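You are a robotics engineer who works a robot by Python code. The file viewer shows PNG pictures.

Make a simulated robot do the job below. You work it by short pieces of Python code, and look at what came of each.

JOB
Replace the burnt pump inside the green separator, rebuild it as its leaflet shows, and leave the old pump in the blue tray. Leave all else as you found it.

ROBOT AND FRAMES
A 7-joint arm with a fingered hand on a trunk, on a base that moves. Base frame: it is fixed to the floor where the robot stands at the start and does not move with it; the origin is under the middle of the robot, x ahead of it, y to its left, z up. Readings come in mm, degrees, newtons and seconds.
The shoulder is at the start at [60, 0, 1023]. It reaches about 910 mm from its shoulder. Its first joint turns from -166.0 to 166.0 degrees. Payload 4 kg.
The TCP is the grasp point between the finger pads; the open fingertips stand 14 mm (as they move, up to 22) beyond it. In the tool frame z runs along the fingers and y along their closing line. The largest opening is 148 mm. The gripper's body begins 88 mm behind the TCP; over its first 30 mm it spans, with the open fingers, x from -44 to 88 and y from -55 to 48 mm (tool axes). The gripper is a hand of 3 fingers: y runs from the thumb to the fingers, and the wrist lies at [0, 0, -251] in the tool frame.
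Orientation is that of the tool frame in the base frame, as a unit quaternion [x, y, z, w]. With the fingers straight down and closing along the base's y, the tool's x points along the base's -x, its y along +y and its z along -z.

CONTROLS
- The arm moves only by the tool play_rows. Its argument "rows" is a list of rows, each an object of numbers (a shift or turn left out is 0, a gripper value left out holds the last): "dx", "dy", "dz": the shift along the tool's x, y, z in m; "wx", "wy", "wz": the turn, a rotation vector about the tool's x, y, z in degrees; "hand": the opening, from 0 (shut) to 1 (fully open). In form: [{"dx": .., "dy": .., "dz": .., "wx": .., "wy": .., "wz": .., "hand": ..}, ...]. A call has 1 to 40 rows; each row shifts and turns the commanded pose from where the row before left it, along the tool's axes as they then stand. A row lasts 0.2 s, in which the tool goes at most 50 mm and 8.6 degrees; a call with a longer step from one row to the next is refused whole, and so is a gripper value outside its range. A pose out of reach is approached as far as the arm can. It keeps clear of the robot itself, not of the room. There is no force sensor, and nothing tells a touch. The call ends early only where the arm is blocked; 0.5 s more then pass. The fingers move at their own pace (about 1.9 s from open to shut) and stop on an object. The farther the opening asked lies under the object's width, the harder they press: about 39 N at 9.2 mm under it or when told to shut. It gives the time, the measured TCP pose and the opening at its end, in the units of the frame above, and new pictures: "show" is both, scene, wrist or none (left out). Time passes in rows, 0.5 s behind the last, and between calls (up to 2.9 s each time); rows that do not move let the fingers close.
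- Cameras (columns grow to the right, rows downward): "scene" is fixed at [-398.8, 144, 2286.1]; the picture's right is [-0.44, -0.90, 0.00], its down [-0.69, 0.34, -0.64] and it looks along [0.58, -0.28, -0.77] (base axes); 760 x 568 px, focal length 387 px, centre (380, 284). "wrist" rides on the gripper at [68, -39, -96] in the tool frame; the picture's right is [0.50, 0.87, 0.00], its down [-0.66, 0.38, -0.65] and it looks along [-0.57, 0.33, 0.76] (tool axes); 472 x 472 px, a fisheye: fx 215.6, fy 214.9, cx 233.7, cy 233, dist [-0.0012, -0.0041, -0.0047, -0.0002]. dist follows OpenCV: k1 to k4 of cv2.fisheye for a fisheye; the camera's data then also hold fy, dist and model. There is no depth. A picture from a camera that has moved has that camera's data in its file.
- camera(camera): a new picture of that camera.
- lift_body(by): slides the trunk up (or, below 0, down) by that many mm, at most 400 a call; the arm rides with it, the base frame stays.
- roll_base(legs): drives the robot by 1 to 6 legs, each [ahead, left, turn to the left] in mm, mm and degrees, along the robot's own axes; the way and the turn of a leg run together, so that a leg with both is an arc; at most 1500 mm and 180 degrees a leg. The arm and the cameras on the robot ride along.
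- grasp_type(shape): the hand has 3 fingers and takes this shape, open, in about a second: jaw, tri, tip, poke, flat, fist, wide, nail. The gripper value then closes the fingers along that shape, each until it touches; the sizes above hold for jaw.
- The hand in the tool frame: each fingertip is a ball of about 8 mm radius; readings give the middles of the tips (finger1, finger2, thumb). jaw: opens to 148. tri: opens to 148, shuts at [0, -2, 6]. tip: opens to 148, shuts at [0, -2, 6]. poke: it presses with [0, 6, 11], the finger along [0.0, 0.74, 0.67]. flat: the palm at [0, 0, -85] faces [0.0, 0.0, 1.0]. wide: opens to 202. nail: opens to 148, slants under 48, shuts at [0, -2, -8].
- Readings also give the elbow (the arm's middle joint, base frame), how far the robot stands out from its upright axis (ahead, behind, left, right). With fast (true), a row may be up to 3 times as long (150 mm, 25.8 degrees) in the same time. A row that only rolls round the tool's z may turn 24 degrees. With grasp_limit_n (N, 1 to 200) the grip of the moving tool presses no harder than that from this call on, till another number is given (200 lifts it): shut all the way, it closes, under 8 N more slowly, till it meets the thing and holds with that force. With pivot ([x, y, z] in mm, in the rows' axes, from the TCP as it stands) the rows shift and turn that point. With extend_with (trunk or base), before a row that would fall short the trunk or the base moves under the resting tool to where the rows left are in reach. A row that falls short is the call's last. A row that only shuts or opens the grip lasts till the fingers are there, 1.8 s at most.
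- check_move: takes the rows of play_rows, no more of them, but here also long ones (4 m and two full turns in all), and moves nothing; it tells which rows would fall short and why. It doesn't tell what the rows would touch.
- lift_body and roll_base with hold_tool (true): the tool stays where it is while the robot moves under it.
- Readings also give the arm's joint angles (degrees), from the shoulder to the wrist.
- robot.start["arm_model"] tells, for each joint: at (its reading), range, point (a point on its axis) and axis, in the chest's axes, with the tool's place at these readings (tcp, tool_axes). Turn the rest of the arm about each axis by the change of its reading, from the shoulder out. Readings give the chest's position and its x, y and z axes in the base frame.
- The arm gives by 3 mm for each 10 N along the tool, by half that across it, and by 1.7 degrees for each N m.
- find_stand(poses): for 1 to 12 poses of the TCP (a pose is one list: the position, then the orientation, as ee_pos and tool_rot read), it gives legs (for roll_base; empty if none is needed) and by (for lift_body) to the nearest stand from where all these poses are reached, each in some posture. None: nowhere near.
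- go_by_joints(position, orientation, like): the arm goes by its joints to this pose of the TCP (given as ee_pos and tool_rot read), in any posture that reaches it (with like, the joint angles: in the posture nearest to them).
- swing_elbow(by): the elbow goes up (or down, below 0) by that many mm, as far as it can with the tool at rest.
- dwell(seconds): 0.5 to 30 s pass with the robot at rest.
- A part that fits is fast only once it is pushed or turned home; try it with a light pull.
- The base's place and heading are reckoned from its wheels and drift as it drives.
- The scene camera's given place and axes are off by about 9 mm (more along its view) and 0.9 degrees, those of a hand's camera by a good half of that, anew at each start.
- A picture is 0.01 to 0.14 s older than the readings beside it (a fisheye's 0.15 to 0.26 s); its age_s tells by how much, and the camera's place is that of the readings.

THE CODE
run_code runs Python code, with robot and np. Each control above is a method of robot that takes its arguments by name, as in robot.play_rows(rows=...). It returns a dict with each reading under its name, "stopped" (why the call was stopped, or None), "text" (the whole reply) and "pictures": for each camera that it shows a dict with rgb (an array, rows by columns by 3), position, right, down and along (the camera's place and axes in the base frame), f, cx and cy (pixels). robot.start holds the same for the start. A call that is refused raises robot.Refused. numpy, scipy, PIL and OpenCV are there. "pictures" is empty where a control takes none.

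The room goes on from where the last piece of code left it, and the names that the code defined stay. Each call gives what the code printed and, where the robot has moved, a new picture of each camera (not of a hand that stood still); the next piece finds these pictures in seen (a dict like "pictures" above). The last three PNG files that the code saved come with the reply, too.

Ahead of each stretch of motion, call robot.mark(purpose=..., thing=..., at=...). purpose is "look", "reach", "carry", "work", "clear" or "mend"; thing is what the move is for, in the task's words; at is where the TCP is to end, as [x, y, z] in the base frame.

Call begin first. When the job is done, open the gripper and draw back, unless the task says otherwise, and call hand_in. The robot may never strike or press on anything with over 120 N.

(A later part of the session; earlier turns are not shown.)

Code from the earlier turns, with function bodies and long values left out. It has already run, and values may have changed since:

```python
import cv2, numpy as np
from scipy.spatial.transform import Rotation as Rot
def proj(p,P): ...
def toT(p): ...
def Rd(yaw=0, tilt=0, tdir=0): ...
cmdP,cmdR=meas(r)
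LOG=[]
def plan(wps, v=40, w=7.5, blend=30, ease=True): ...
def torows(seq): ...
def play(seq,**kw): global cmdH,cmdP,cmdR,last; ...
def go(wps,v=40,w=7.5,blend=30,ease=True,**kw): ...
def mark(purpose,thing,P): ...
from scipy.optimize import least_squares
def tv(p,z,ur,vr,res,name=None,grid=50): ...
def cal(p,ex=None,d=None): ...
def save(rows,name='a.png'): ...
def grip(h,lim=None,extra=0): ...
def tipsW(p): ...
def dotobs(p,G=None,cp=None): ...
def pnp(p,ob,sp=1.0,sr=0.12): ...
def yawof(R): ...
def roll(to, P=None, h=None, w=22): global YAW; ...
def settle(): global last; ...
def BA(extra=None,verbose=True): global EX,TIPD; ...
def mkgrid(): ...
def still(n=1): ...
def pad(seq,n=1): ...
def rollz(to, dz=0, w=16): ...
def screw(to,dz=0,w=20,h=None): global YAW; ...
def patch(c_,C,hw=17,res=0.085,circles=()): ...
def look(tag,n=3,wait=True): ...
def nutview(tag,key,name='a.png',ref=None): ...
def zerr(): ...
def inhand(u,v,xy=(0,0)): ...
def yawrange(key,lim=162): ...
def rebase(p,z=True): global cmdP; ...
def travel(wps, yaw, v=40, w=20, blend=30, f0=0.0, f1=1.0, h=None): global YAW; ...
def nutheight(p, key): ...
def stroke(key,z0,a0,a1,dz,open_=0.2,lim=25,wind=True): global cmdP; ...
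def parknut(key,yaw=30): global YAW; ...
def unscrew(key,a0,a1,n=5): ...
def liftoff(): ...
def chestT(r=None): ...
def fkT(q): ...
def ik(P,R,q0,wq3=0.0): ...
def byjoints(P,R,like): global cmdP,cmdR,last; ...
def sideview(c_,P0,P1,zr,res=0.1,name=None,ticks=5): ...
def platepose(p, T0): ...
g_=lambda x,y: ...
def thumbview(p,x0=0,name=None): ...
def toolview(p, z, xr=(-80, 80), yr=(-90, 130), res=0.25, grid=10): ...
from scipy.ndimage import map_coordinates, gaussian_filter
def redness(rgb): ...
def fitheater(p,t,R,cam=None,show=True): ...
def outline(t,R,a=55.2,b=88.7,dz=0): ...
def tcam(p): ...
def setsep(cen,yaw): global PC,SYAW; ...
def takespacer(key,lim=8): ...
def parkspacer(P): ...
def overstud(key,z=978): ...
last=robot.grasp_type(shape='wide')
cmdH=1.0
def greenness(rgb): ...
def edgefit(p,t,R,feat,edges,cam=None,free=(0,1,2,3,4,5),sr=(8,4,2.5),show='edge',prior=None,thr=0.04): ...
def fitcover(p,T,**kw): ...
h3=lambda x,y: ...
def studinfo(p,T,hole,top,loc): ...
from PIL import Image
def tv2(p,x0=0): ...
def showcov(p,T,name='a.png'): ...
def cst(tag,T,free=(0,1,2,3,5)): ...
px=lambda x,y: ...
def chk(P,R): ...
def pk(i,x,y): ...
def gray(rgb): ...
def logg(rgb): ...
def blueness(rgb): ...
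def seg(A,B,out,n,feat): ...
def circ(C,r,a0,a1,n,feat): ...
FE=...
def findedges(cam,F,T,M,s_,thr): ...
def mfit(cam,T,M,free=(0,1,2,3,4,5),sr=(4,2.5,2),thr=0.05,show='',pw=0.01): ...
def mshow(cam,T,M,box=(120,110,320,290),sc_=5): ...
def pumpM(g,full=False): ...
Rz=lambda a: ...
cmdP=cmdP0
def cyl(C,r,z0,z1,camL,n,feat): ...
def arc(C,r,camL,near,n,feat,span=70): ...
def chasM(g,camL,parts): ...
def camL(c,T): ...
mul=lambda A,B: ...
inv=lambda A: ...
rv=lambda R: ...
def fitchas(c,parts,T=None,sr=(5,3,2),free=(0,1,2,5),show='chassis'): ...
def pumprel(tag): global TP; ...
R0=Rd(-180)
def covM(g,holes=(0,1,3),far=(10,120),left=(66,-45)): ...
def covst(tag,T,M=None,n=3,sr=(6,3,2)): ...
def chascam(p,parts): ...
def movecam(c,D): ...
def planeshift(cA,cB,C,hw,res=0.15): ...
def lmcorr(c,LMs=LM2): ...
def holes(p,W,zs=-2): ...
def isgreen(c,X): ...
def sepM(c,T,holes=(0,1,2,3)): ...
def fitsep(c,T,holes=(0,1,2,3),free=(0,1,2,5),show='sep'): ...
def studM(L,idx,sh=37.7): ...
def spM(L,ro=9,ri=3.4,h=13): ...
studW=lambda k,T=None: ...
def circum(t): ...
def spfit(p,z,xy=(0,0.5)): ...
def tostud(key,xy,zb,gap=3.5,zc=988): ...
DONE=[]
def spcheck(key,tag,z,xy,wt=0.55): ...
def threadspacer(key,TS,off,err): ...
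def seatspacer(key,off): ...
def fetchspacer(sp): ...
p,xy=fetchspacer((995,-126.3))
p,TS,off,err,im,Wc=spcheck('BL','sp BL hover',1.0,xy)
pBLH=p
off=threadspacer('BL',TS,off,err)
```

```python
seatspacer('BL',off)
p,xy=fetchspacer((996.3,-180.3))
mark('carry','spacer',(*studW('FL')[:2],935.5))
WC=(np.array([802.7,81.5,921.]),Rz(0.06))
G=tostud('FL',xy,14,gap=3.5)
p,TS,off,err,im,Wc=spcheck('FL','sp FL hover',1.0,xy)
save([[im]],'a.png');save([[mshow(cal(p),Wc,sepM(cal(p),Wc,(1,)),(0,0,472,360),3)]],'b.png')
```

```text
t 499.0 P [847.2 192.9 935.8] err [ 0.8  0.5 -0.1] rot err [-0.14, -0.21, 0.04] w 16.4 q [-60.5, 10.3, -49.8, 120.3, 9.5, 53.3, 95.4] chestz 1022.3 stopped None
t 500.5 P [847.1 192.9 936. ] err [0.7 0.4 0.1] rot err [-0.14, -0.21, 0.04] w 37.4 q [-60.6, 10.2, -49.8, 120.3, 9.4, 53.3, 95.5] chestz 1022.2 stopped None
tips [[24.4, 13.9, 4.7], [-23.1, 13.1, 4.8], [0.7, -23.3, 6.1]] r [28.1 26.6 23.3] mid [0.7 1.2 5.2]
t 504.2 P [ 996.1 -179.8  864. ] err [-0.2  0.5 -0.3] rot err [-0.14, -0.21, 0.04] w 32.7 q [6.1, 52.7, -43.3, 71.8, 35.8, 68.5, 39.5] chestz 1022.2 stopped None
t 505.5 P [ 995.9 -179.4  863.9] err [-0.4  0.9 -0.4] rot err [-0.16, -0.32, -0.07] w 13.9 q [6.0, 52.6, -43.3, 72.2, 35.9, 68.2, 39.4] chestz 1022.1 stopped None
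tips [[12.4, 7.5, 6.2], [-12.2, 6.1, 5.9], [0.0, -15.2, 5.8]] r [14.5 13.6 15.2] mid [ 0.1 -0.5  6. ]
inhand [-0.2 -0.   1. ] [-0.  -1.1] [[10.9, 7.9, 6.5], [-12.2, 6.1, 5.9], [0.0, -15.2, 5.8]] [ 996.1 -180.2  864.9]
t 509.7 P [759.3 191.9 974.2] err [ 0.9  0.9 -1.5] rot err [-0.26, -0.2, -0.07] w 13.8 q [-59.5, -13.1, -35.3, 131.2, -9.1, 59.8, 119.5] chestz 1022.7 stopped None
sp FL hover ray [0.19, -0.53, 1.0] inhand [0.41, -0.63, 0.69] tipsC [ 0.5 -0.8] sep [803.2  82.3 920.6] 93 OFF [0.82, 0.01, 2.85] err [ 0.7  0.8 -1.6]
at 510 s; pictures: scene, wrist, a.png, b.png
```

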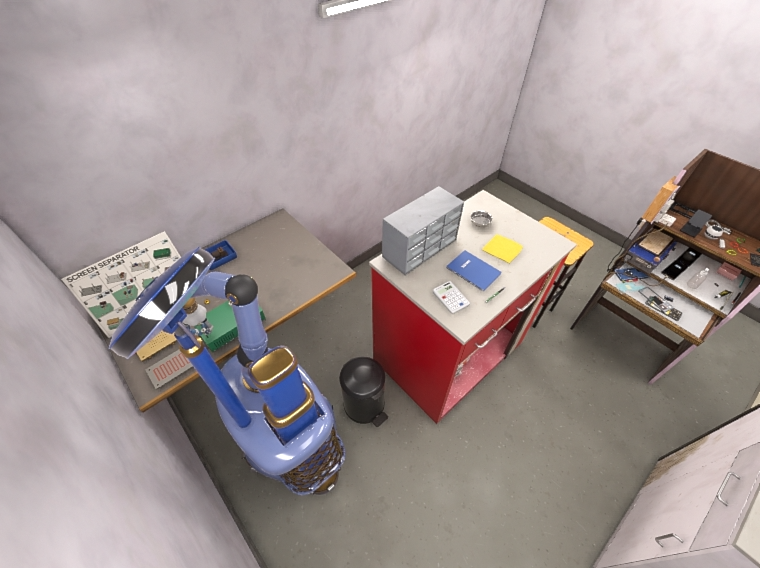

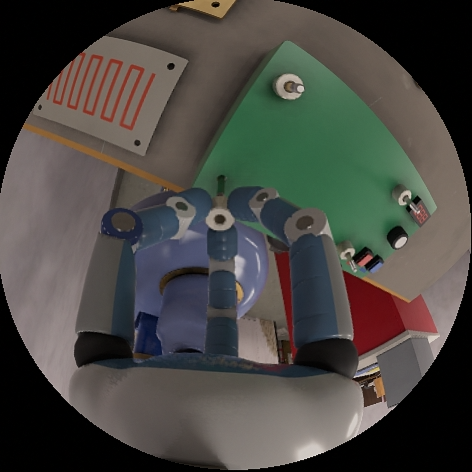

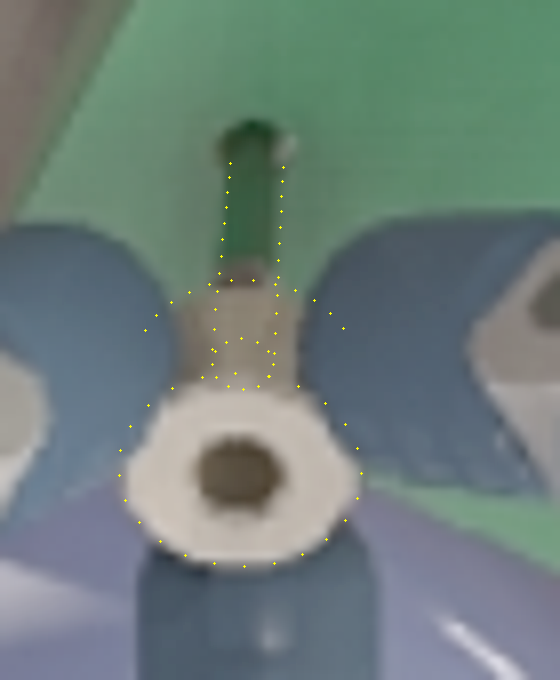

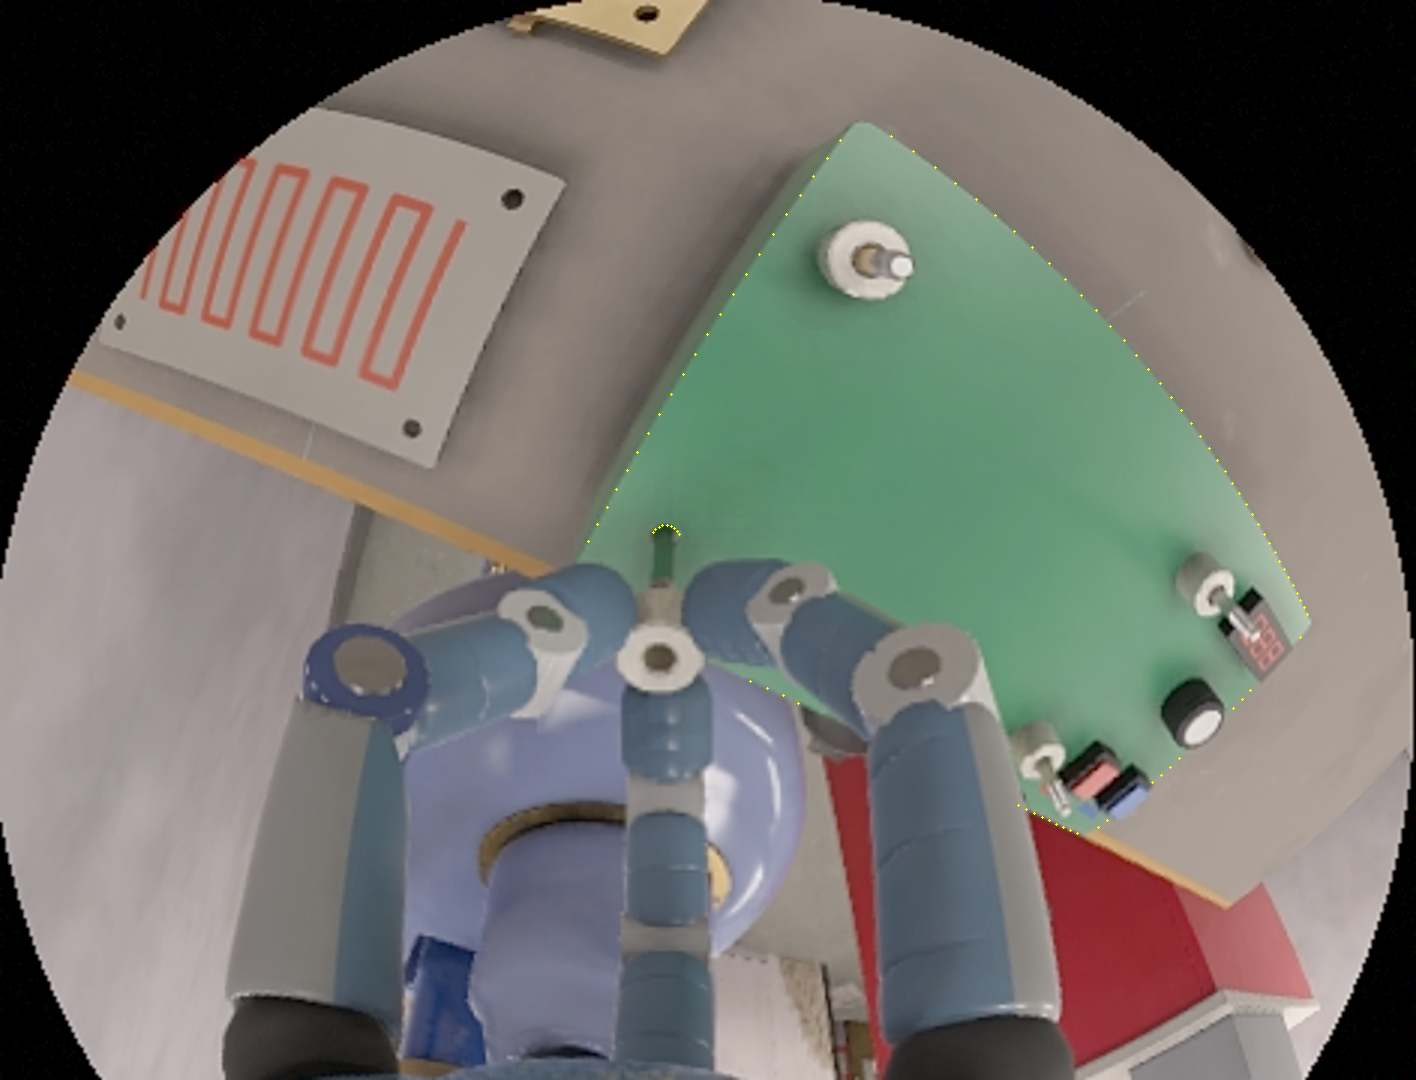

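```python
pFLH=p
off=threadspacer('FL',TS,off,err)
HP=[(43.67,76.21),(-43.67,76.21),(43.67,-76.21),(-43.67,-76.21)]
a=tv(cal(pBLH),863.5,(700,1010),(255,470),0.25,'b.png',grid=20)
Image.fromarray(np.hstack([cv2.resize(q['rgb'],(800,800),interpolation=cv2.INTER_CUBIC) for q in (LOG[54],LOG[59])])).save('c.png')
```

```text
t 511.2 P [757.2 191.6 966.1] err [-0.8  0.5 -1.2] rot err [-0.14, -0.21, -0.07] w 13.8 q [-59.4, -12.4, -35.5, 132.5, -8.7, 57.9, 119.2] chestz 1022.7 stopped None
sp FL in ray [0.2, -0.63, 1.0] inhand [0.39, -0.71, 0.73] tipsC [ 0.5 -0.8] sep [802.1  81.3 920.9] 99 OFF [-0.29, 0.67, -5.87] err [-0.9  0.4 -1.3]
at 512 s; pictures: scene, wrist, a.png, b.png, c.png
```

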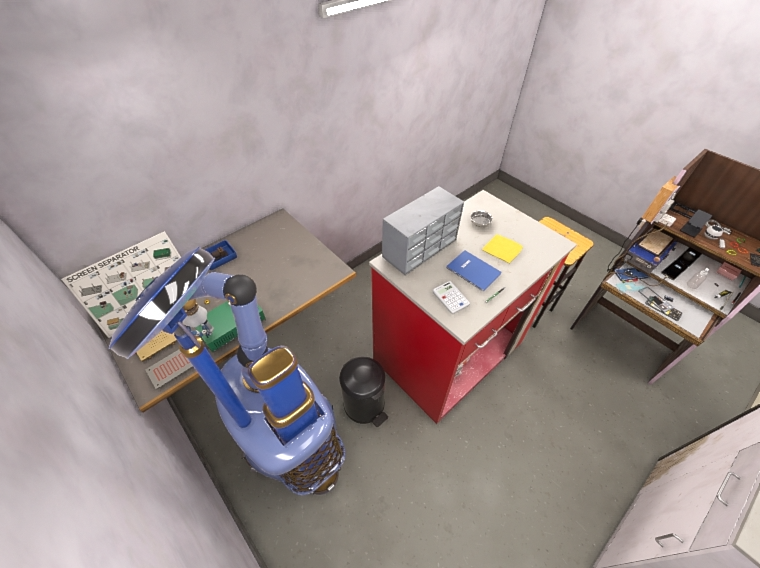

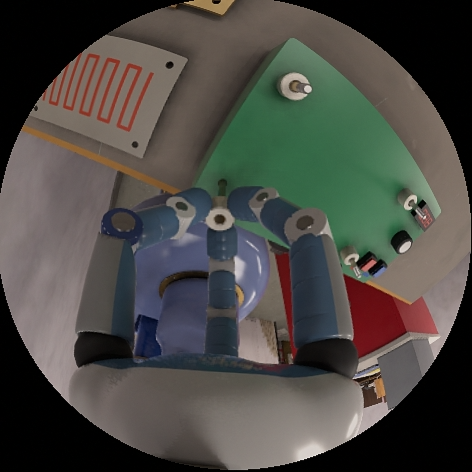

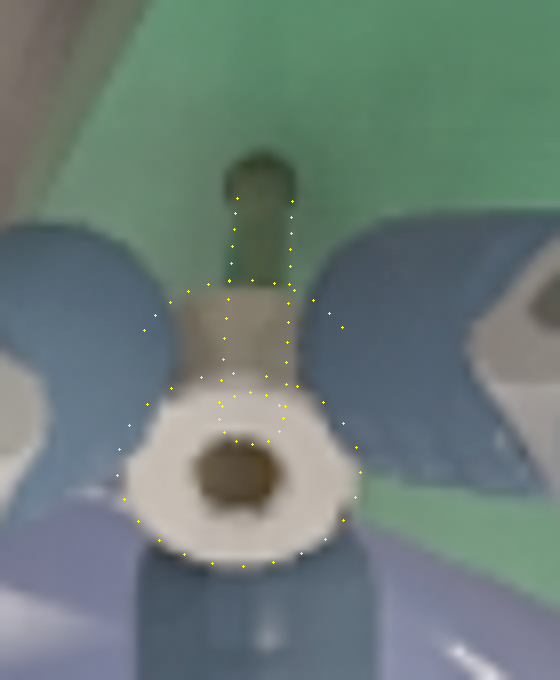

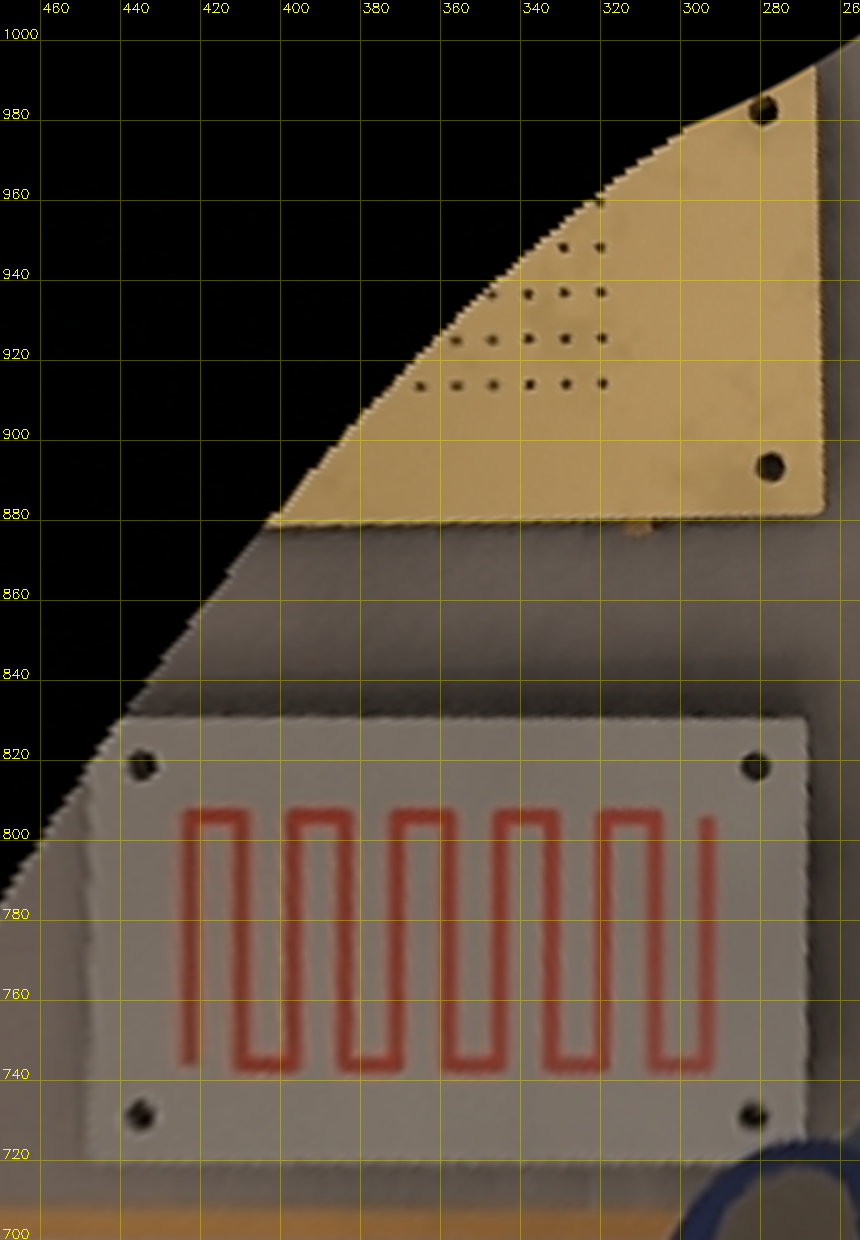

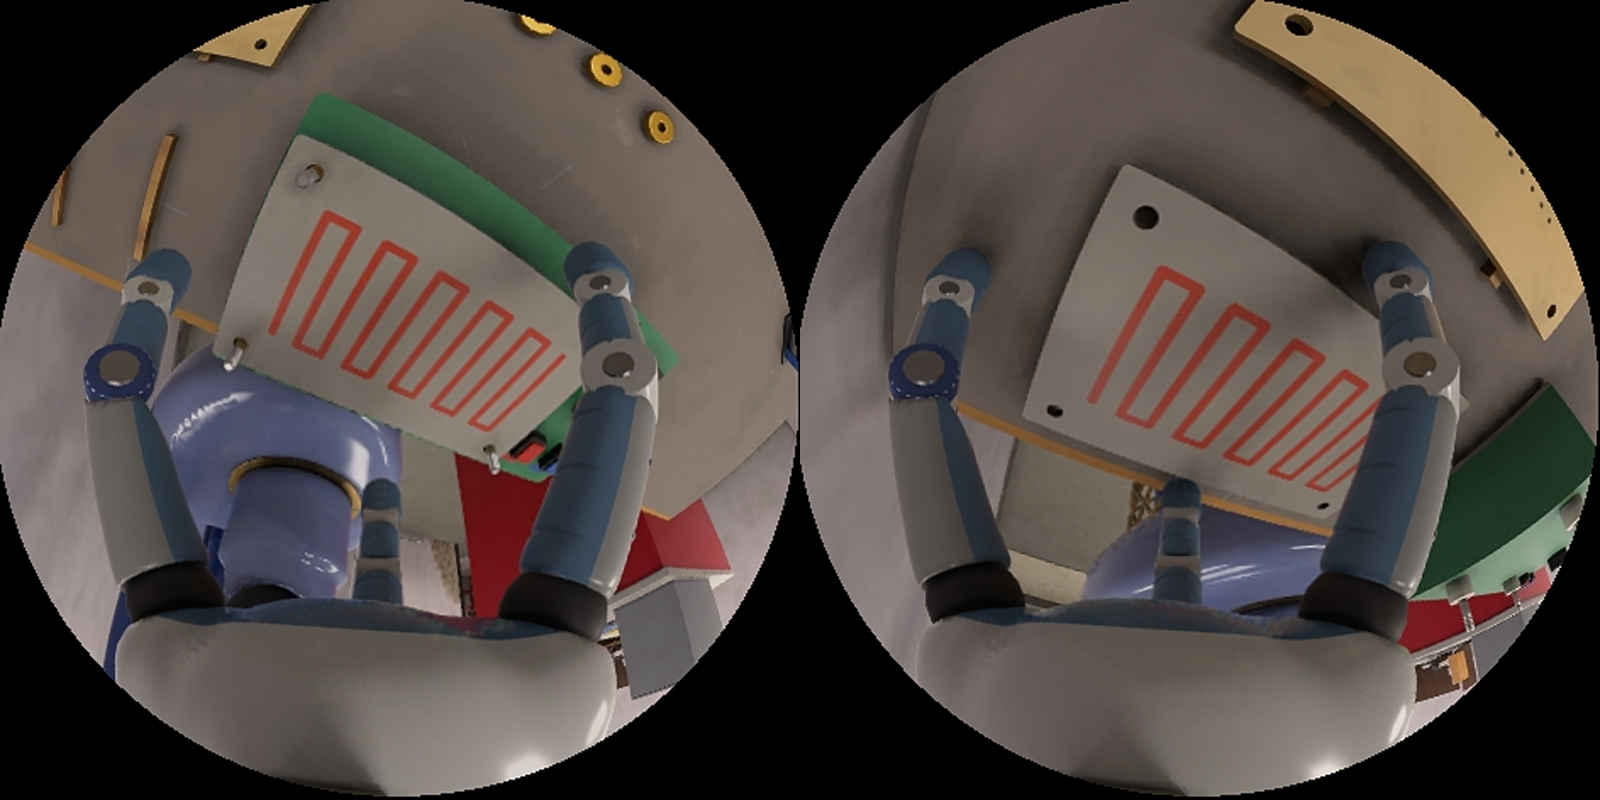

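```python
seatspacer('FL',off)
mark('reach','heater',(774.8,382,866.5))
a_=cmdP.copy()
seq=plan([((*a_[:2],985),),((768,300,985),None,0.55),((774.8,382,925),None,0.73),((774.8,382,878),)],v=36,blend=14)+[(np.array([774.8,382,z]),cmdR,0.73) for z in (871.,867.5)]
print(robot.check_move(rows=torows(seq))['text'][:40])
play(seq)
pHS=look('heater straddle',6);c=cal(pHS);print(c['P'],last['fingertips'])
a=tv(c,863.5,(705,845),(255,465),0.15,'b.png',grid=10)
Image.fromarray(pHS['rgb']).resize((1180,1180),Image.BICUBIC).save('c.png')
```

```text
t 513.0 P [759.4 191.3 936. ] err [ 1.3  0.7 -0.2] rot err [-0.14, -0.21, -0.07] w 13.9 q [-58.9, -8.6, -36.8, 135.8, -6.9, 51.3, 116.6] chestz 1022.8 stopped None
t 514.5 P [759.5 191.5 936. ] err [ 1.3  0.9 -0.2] rot err [-0.14, -0.21, -0.07] w 37.9 q [-58.9, -8.6, -36.8, 135.8, -6.9, 51.3, 116.7] chestz 1022.7 stopped None
tips [[25.9, 13.9, 5.8], [-24.0, 13.7, 5.6], [-0.2, -23.5, 5.6]] r [29.4 27.6 23.5] mid [0.6 1.4 5.7]
every row is in reach
fingertips at the 
t 517.4 P [772.7 382.5 867.5] err [-2.1  0.5 -0. ] rot err [-0.26, -0.2, 0.04] w 146.1 q [-67.4, 20.4, -24.9, 118.3, 11.9, 43.8, 125.1] chestz 1021.5 stopped None
[773.4 382.6 866.6] [[71.0, 40.8, 6.3], [-70.6, 41.2, 6.1], [0.2, -81.7, 5.4]]
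at 518 s; pictures: scene, wrist, b.png, c.png
```

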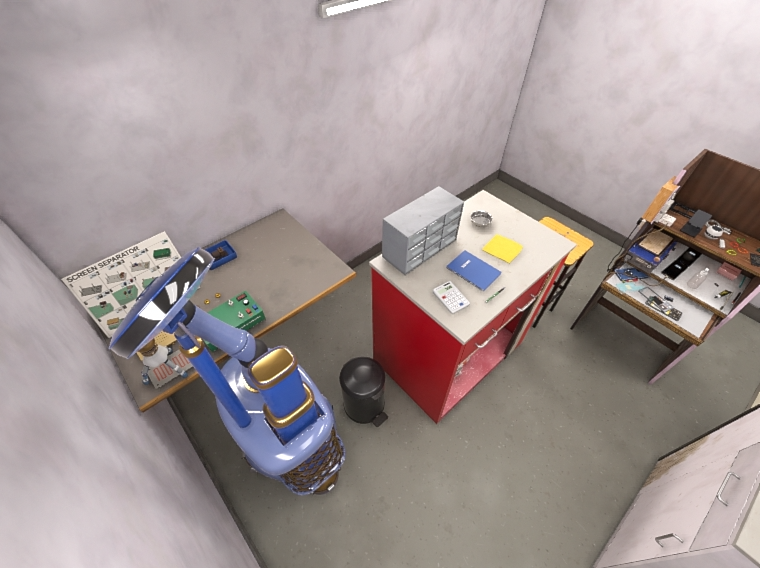

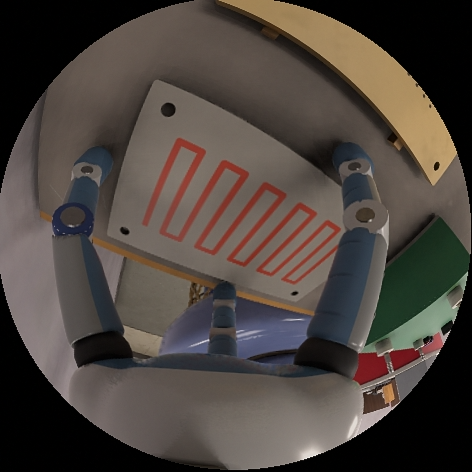

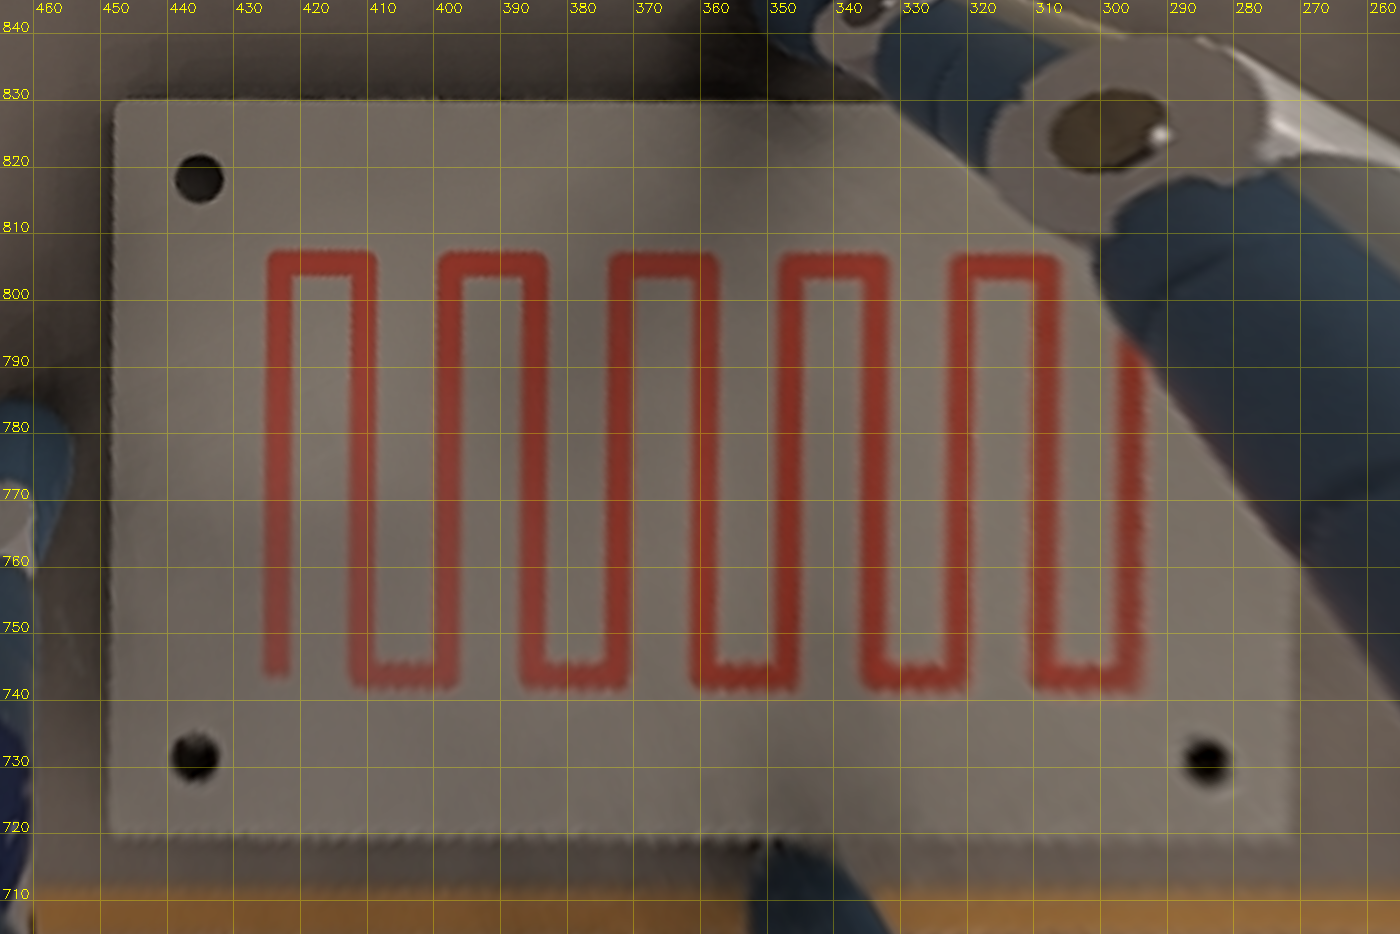

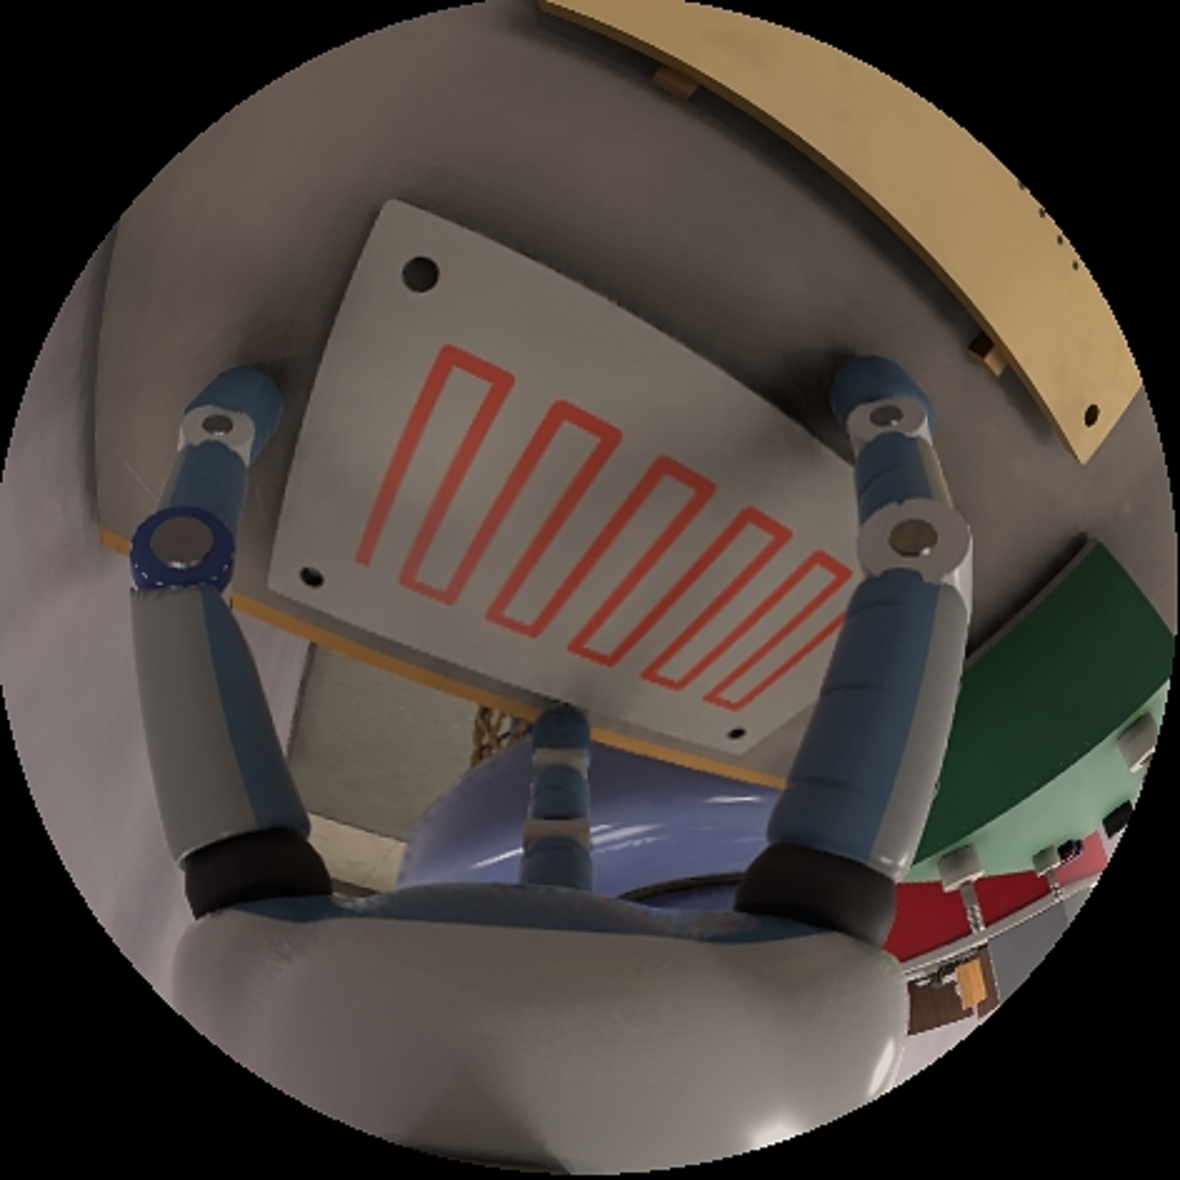

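```python
FE['rg']=lambda im:(im[...,0].astype(float)-im[...,1])/80
def heatM(g,holes=(0,1,3)):
    pt,bw,xe,ox,oy,hr=g;M=[]
    for k in range(9):
        y=oy+(5-k)*pt
        for s in (1,-1): M+=seg((ox+(24 if k<7 else 5),y+s*bw,0),(ox-24,y+s*bw,0),(0,s,0),5,'rg')
    for k in range(9):
        if k in (6,8): continue
        y=oy+(4.5-k)*pt;x=ox+(xe if k%2==0 else -xe)
        for s in (1,-1): M+=seg((x+s*bw,y-2.5,0),(x+s*bw,y+2.5,0),(s,0,0),3,'rg')
    for i in holes: M+=circ((*HP[i],0),hr,0,340,18,'ldark')
    return M
def calib(views,Tv,Mf,g0,pw,it=4,thr=0.02):
    g=np.array(g0,float);n=len(g)
    for _ in range(it):
        obs=[]
        for (c,h),T_ in zip(views,Tv):
            M=Mf(g,h);obs.append(findedges(c,{k:gaussian_filter(FE[k](c['rgb']),0.5) for k in set(e[3] for e in M)},T_,M,2,thr))
        def f(z):
            g_=g+z[:n];r=[]
            for i,(c,h) in enumerate(views):
                X=np.array([e[0] for e in Mf(g_,h)]);_,U,n2,ok=obs[i];d=z[n+6*i:n+6+6*i];R=Rot.from_rotvec(d[3:],degrees=True).as_matrix()@Tv[i][1]
                r.append(((proj(c,Tv[i][0]+d[:3]+X[ok]@R.T)-U[ok])*n2[ok]).sum(1)); r.append(Rot.from_matrix(R).as_rotvec(degrees=True)[:2]*2)
            return np.r_[np.concatenate(r),(g_-g0)*np.array(pw)]
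        o=least_squares(f,np.zeros(n+6*len(views)),loss='cauchy',f_scale=0.4);g=g+o.x[:n]
        Tv=[(T_[0]+o.x[n+6*i:n+3+6*i],Rot.from_rotvec(o.x[n+3+6*i:n+6+6*i],degrees=True).as_matrix()@T_[1]) for i,T_ in enumerate(Tv)]
    print(np.round(g,2).tolist(),np.median(abs(o.fun)),[(np.round(T_[0],2).tolist(),rv(T_[1])) for T_ in Tv]);return g,Tv
H0=np.array([12.8,1.9,31,0,0,3.6])
c=cal(pHS);T0=mfit(c,(np.array([774.5,359.5,863.2]),Rz(-0.3)),heatM(H0),free=(0,1,2,5),sr=(2.5,2),show='h',thr=0.02)
GH,Tv=calib([(c,(0,1,3))],[T0],heatM,H0,[.05]*6);HM=heatM(GH)
TH_=mul(inv((c['P'],c['R'])),Tv[0]);print(np.round(TH_[0],2).tolist(),rv(Rd(-180)@TH_[1]))
save([[mshow(c,Tv[0],HM,(90,60,370,330),4)]],'a.png')
sideview(cal(pHS),(880,440),(881,280),(845,875),0.12,'b.png')
```

```text
h 186 / 186 [774.12, 359.32, 863.18] [0.0, 0.0, -0.35] med 0.1
[12.85, 1.92, 31.06, 0.1, -0.12, 3.57] 0.09483590628339872 [([773.93, 359.32, 863.05], [0.08, -0.17, -0.43])]
[0.47, 23.29, 3.63] [0.21, 0.03, -0.42]
at 518 s; pictures: a.png, b.png
```

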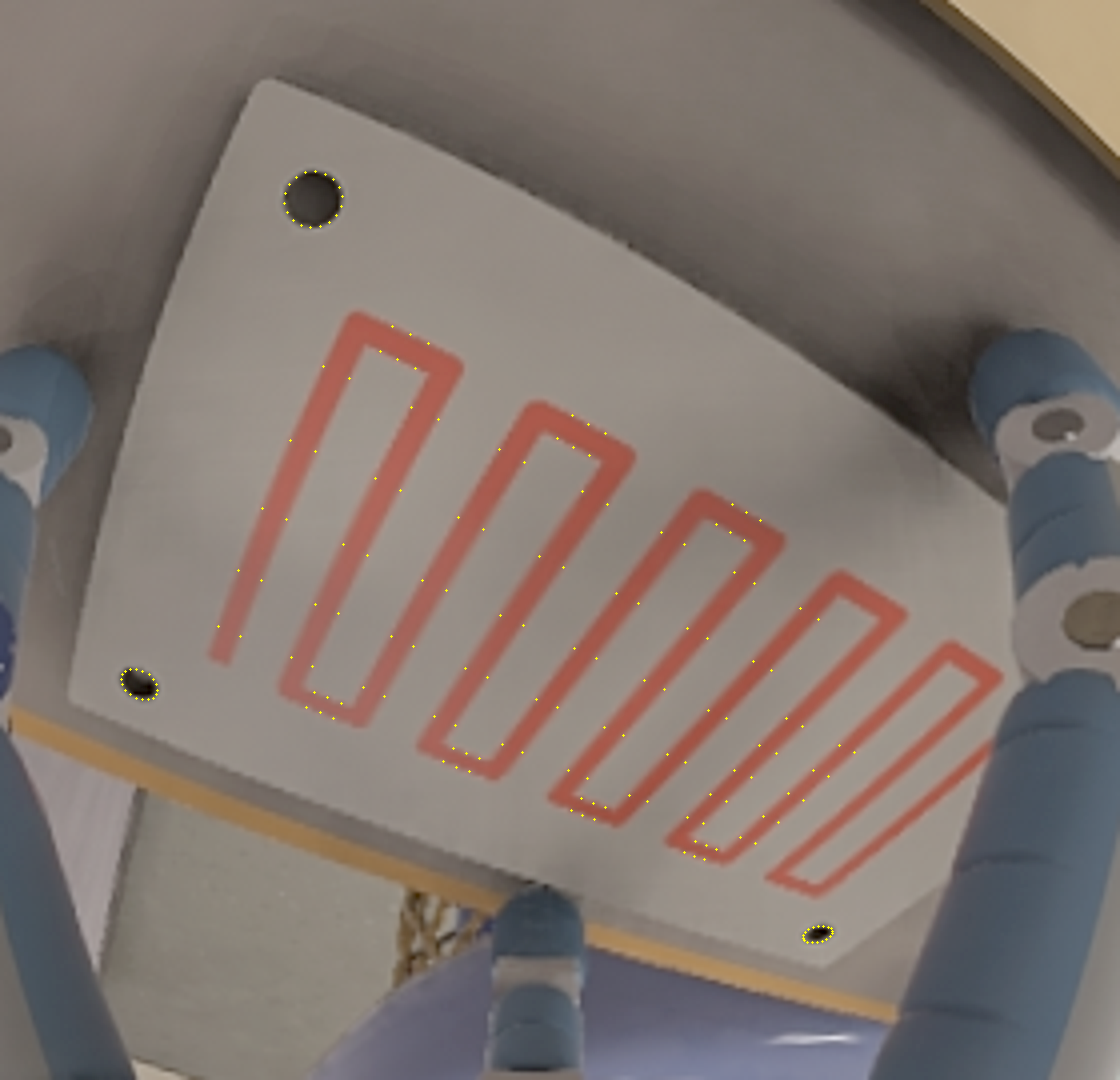

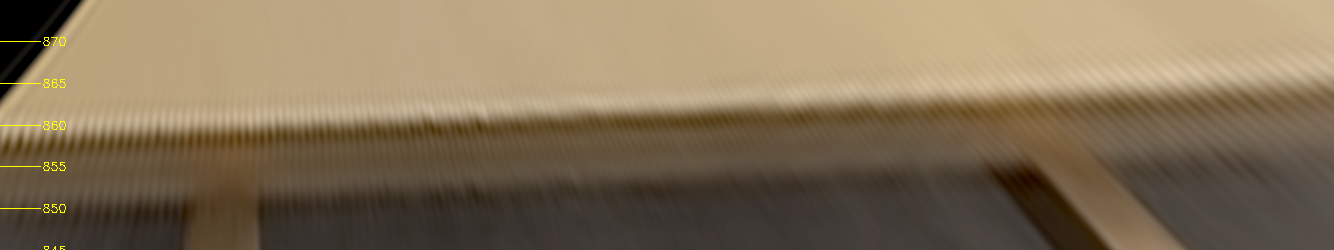

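```python
def plst(tag,T,M,n=3,sr=(3,2)):
    p=look(tag,n);T=mfit(tcam(p),T,M,thr=0.02,sr=sr);c=cal(p);W=mul((c['P'],c['R']),T);t=np.array(last['fingertips']);L=(t-T[0])@T[1]
    print(tag,'inhand',np.round(T[0],2).tolist(),rv(Rd(-180)@T[1]),'n',int(mfit.last[2].sum()),'world',np.round(W[0],2).tolist(),rv(W[1]),'tips in plate',np.round(L,1).tolist());return p,T,W
play([(cmdP+[0.4,0.3,-0.8],cmdR,0.68)],grasp_limit_n=7)
grip(0,7)
p,TH_,W=plst('heater grip2',(TH_[0]+[0,0,-0.8],TH_[1]),HM)
save([[mshow(tcam(p),TH_,HM,(70,60,390,350),3)]],'a.png')
```

```text
t 519.1 P [774.  382.7 865.5] err [-1.2  0.4 -1.2] rot err [-0.13, -0.1, 0.04] w 134.5 q [-67.3, 20.7, -24.8, 118.1, 12.0, 43.6, 125.1] chestz 1021.7 stopped None
t 520.0 P [774.  382.8 865. ] err [-1.2  0.5 -1.7] rot err [-0.13, -0.1, 0.04] w 129.6 q [-67.3, 20.7, -24.7, 118.2, 12.1, 43.6, 125.0] chestz 1021.7 stopped None
tips [[61.8, 34.5, 6.8], [-62.6, 34.6, 7.3], [0.7, -71.9, 6.9]] r [70.8 71.5 71.9] mid [-0.  -0.9  7. ]
heater grip2 inhand [-0.62, 24.74, 1.61] [0.28, 0.13, -0.47] n 186 world [773.06, 358.34, 863.31] [0.18, 0.05, -0.52] tips in plate [[62.1, -9.2, -5.3], [-61.9, -10.4, -5.8], [0.5, 96.6, -5.8]]
at 521 s; pictures: scene, wrist, a.png
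```

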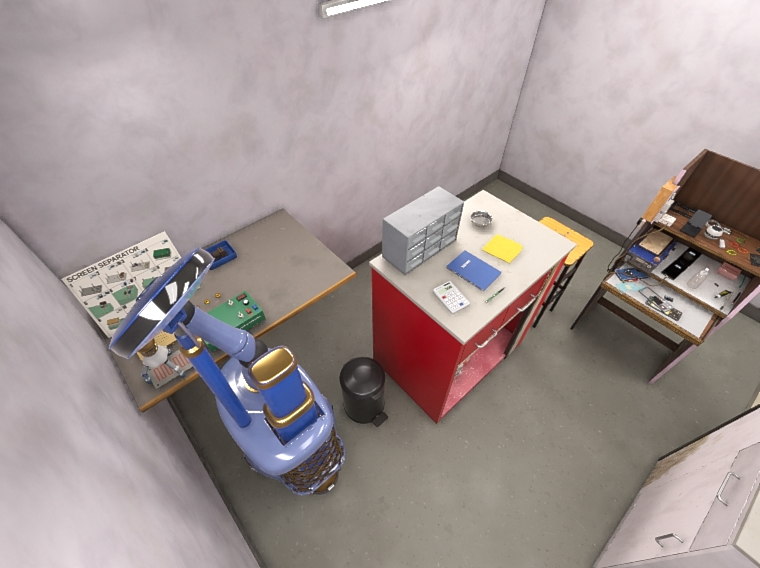

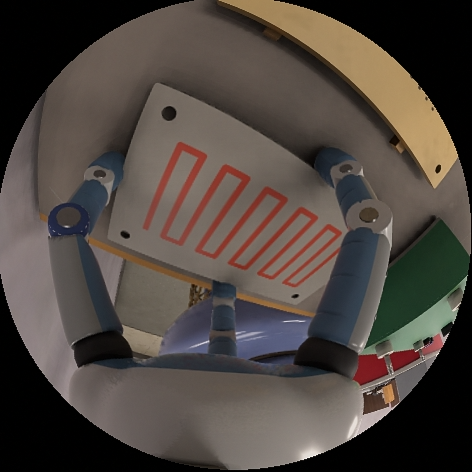

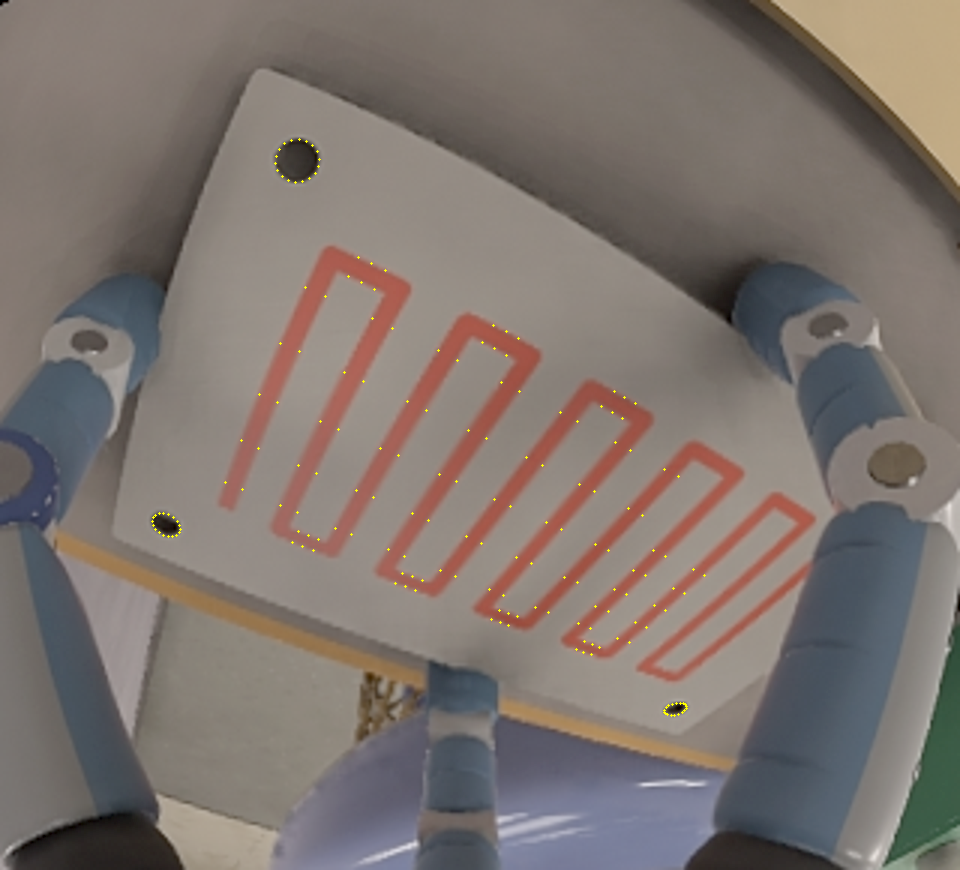

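```python
mark('carry','heater',(775,382,878))
P0=cmdP.copy()
play([(P0+[0,0,z],cmdR,0) for z in (1,3,6.5,11)],grasp_limit_n=10)
p,TH_,W=plst('heater up',TH_,HM)
save([[mshow(tcam(p),TH_,HM,(70,60,390,350),3)]],'a.png')
```

```text
t 521.8 P [774.3 383.9 874.2] err [-0.9  1.6 -3.5] rot err [-0.13, -0.1, -0.07] w 129.8 q [-67.7, 19.5, -25.1, 117.6, 11.3, 45.0, 125.7] chestz 1021.7 stopped None
heater up inhand [-0.67, 25.46, 2.25] [0.31, 0.34, -0.4] n 186 world [773.16, 357.54, 873.01] [0.19, 0.23, -0.42] tips in plate [[62.2, -8.5, -4.4], [-61.3, -9.6, -4.9], [0.0, 96.1, -5.2]]
at 522 s; pictures: scene, wrist, a.png
```

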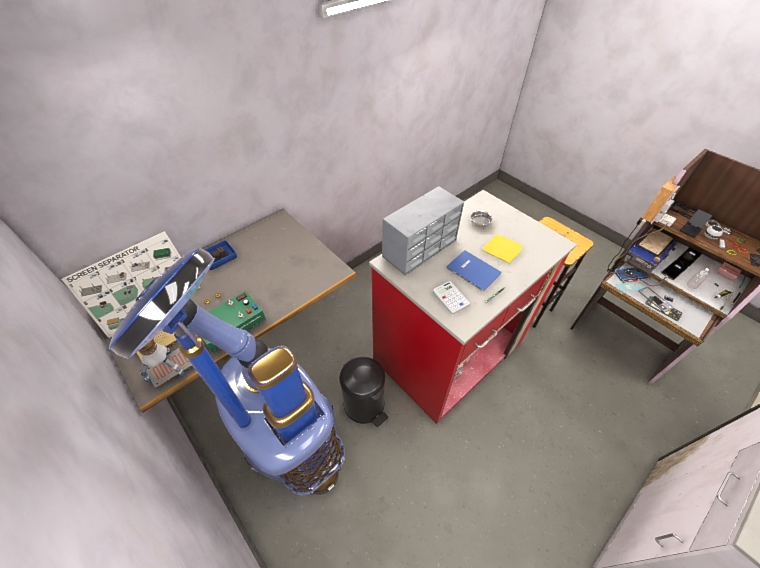

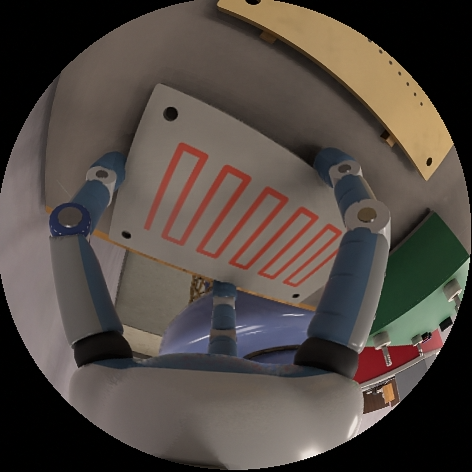

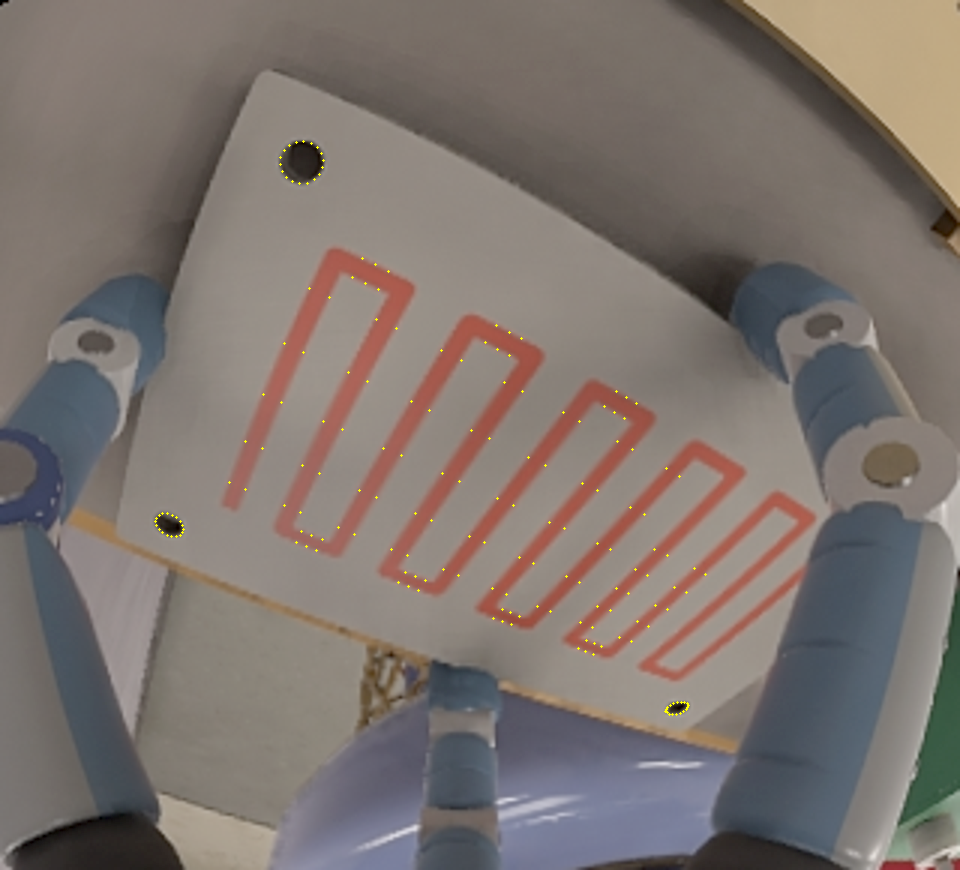

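```python
play([(cmdP+[0,0,2],cmdR,0)],grasp_limit_n=14)
p,TH_,W=plst('heater up b',TH_,HM)
p,TH_,W=plst('heater up c',TH_,HM)
```

```text
t 522.8 P [774.6 383.5 878. ] err [-0.6  1.2 -1.7] rot err [-0.13, -0.1, -0.07] w 128.6 q [-67.8, 19.1, -25.2, 117.6, 11.0, 45.4, 125.9] chestz 1021.7 stopped None
heater up b inhand [-0.38, 27.49, 2.13] [0.44, 0.64, -0.31] n 185 world [773.39, 355.63, 875.47] [0.27, 0.5, -0.38] tips in plate [[61.9, -6.6, -4.2], [-61.1, -8.6, -6.0], [-0.8, 95.1, -5.4]]
heater up c inhand [-0.36, 27.69, 2.15] [0.42, 0.66, -0.29] n 185 world [773.31, 355.46, 875.45] [0.25, 0.52, -0.36] tips in plate [[61.8, -6.4, -4.2], [-61.1, -8.4, -6.0], [-0.8, 95.2, -5.4]]
at 524 s; pictures: scene, wrist
```

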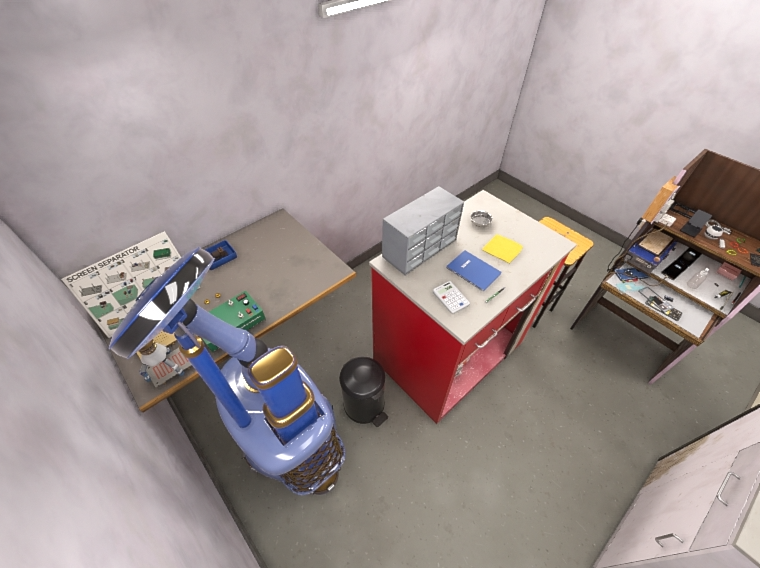

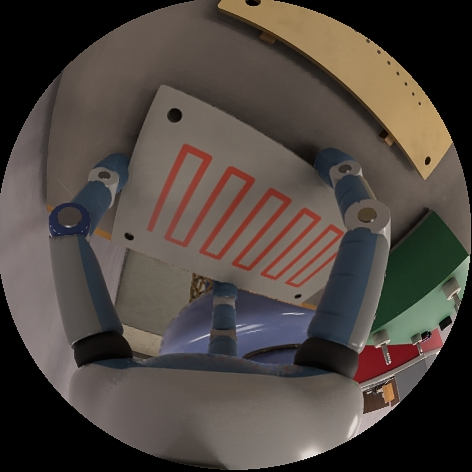

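```python
WC=(np.array([802.8,81.5,920.8]),Rz(0.06))
def plategoal(T,zt): return mul(mul(WC,(np.array([-0.62,33.93,zt]),np.eye(3))),inv(T))
goal=plategoal((TH_[0]+[0,0.7,0.2],TH_[1]),37.2+5.5+4)
print(goal[0],rv(goal[1]@R0.T))
mark('carry','heater',(*goal[0][:2],942))
seq=plan([((780,375,935),),((800,335,988),goal[1]),((*goal[0][:2],988),),(goal[0]+[0,0,4],)],v=30,blend=22)+[(goal[0],goal[1],0)]
print(len(seq),robot.check_move(rows=torows(seq))['text'][:40])
play(seq)
pHH,TH_,W=plst('heater hover',(TH_[0]+[0,0.7,0.2],TH_[1]),HM,n=6,sr=(4,2.5,2))
c=cal(pHH);Wc=fitsep(c,WC,holes=(),free=(0,1,5))
save([[mshow(c,Wc,sepM(c,Wc,()),(0,0,472,360),3)]],'b.png')
save([[patch(c,studW(k,Wc),8,0.03,circles=(2.5,)) for k in ('BL','FL','FR')]],'a.png')
```

```text
[802.3 143.8 969.6] [-0.42, -0.66, 0.35]
14 every row is in reach
fingertips at the 
t 527.1 P [804.5 142.5 968.3] err [ 2.2 -1.3 -1.3] rot err [-0.01, 0.03, 0.16] w 128.5 q [-50.6, -6.4, -40.0, 127.1, -5.4, 57.2, 103.1] chestz 1021.7 stopped None
heater hover inhand [-0.17, 28.52, 2.07] [0.05, 0.81, -0.33] n 185 world [803.2, 114.76, 966.47] [-0.31, 0.13, 0.14] tips in plate [[61.2, -6.5, -3.6], [-59.5, -8.1, -5.9], [-0.3, 94.7, -6.1]]
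sep 38 / 38 [803.38, 81.12, 920.8] [0.0, 0.0, 0.09] med 0.03
at 528 s; pictures: scene, wrist, b.png, a.png
```

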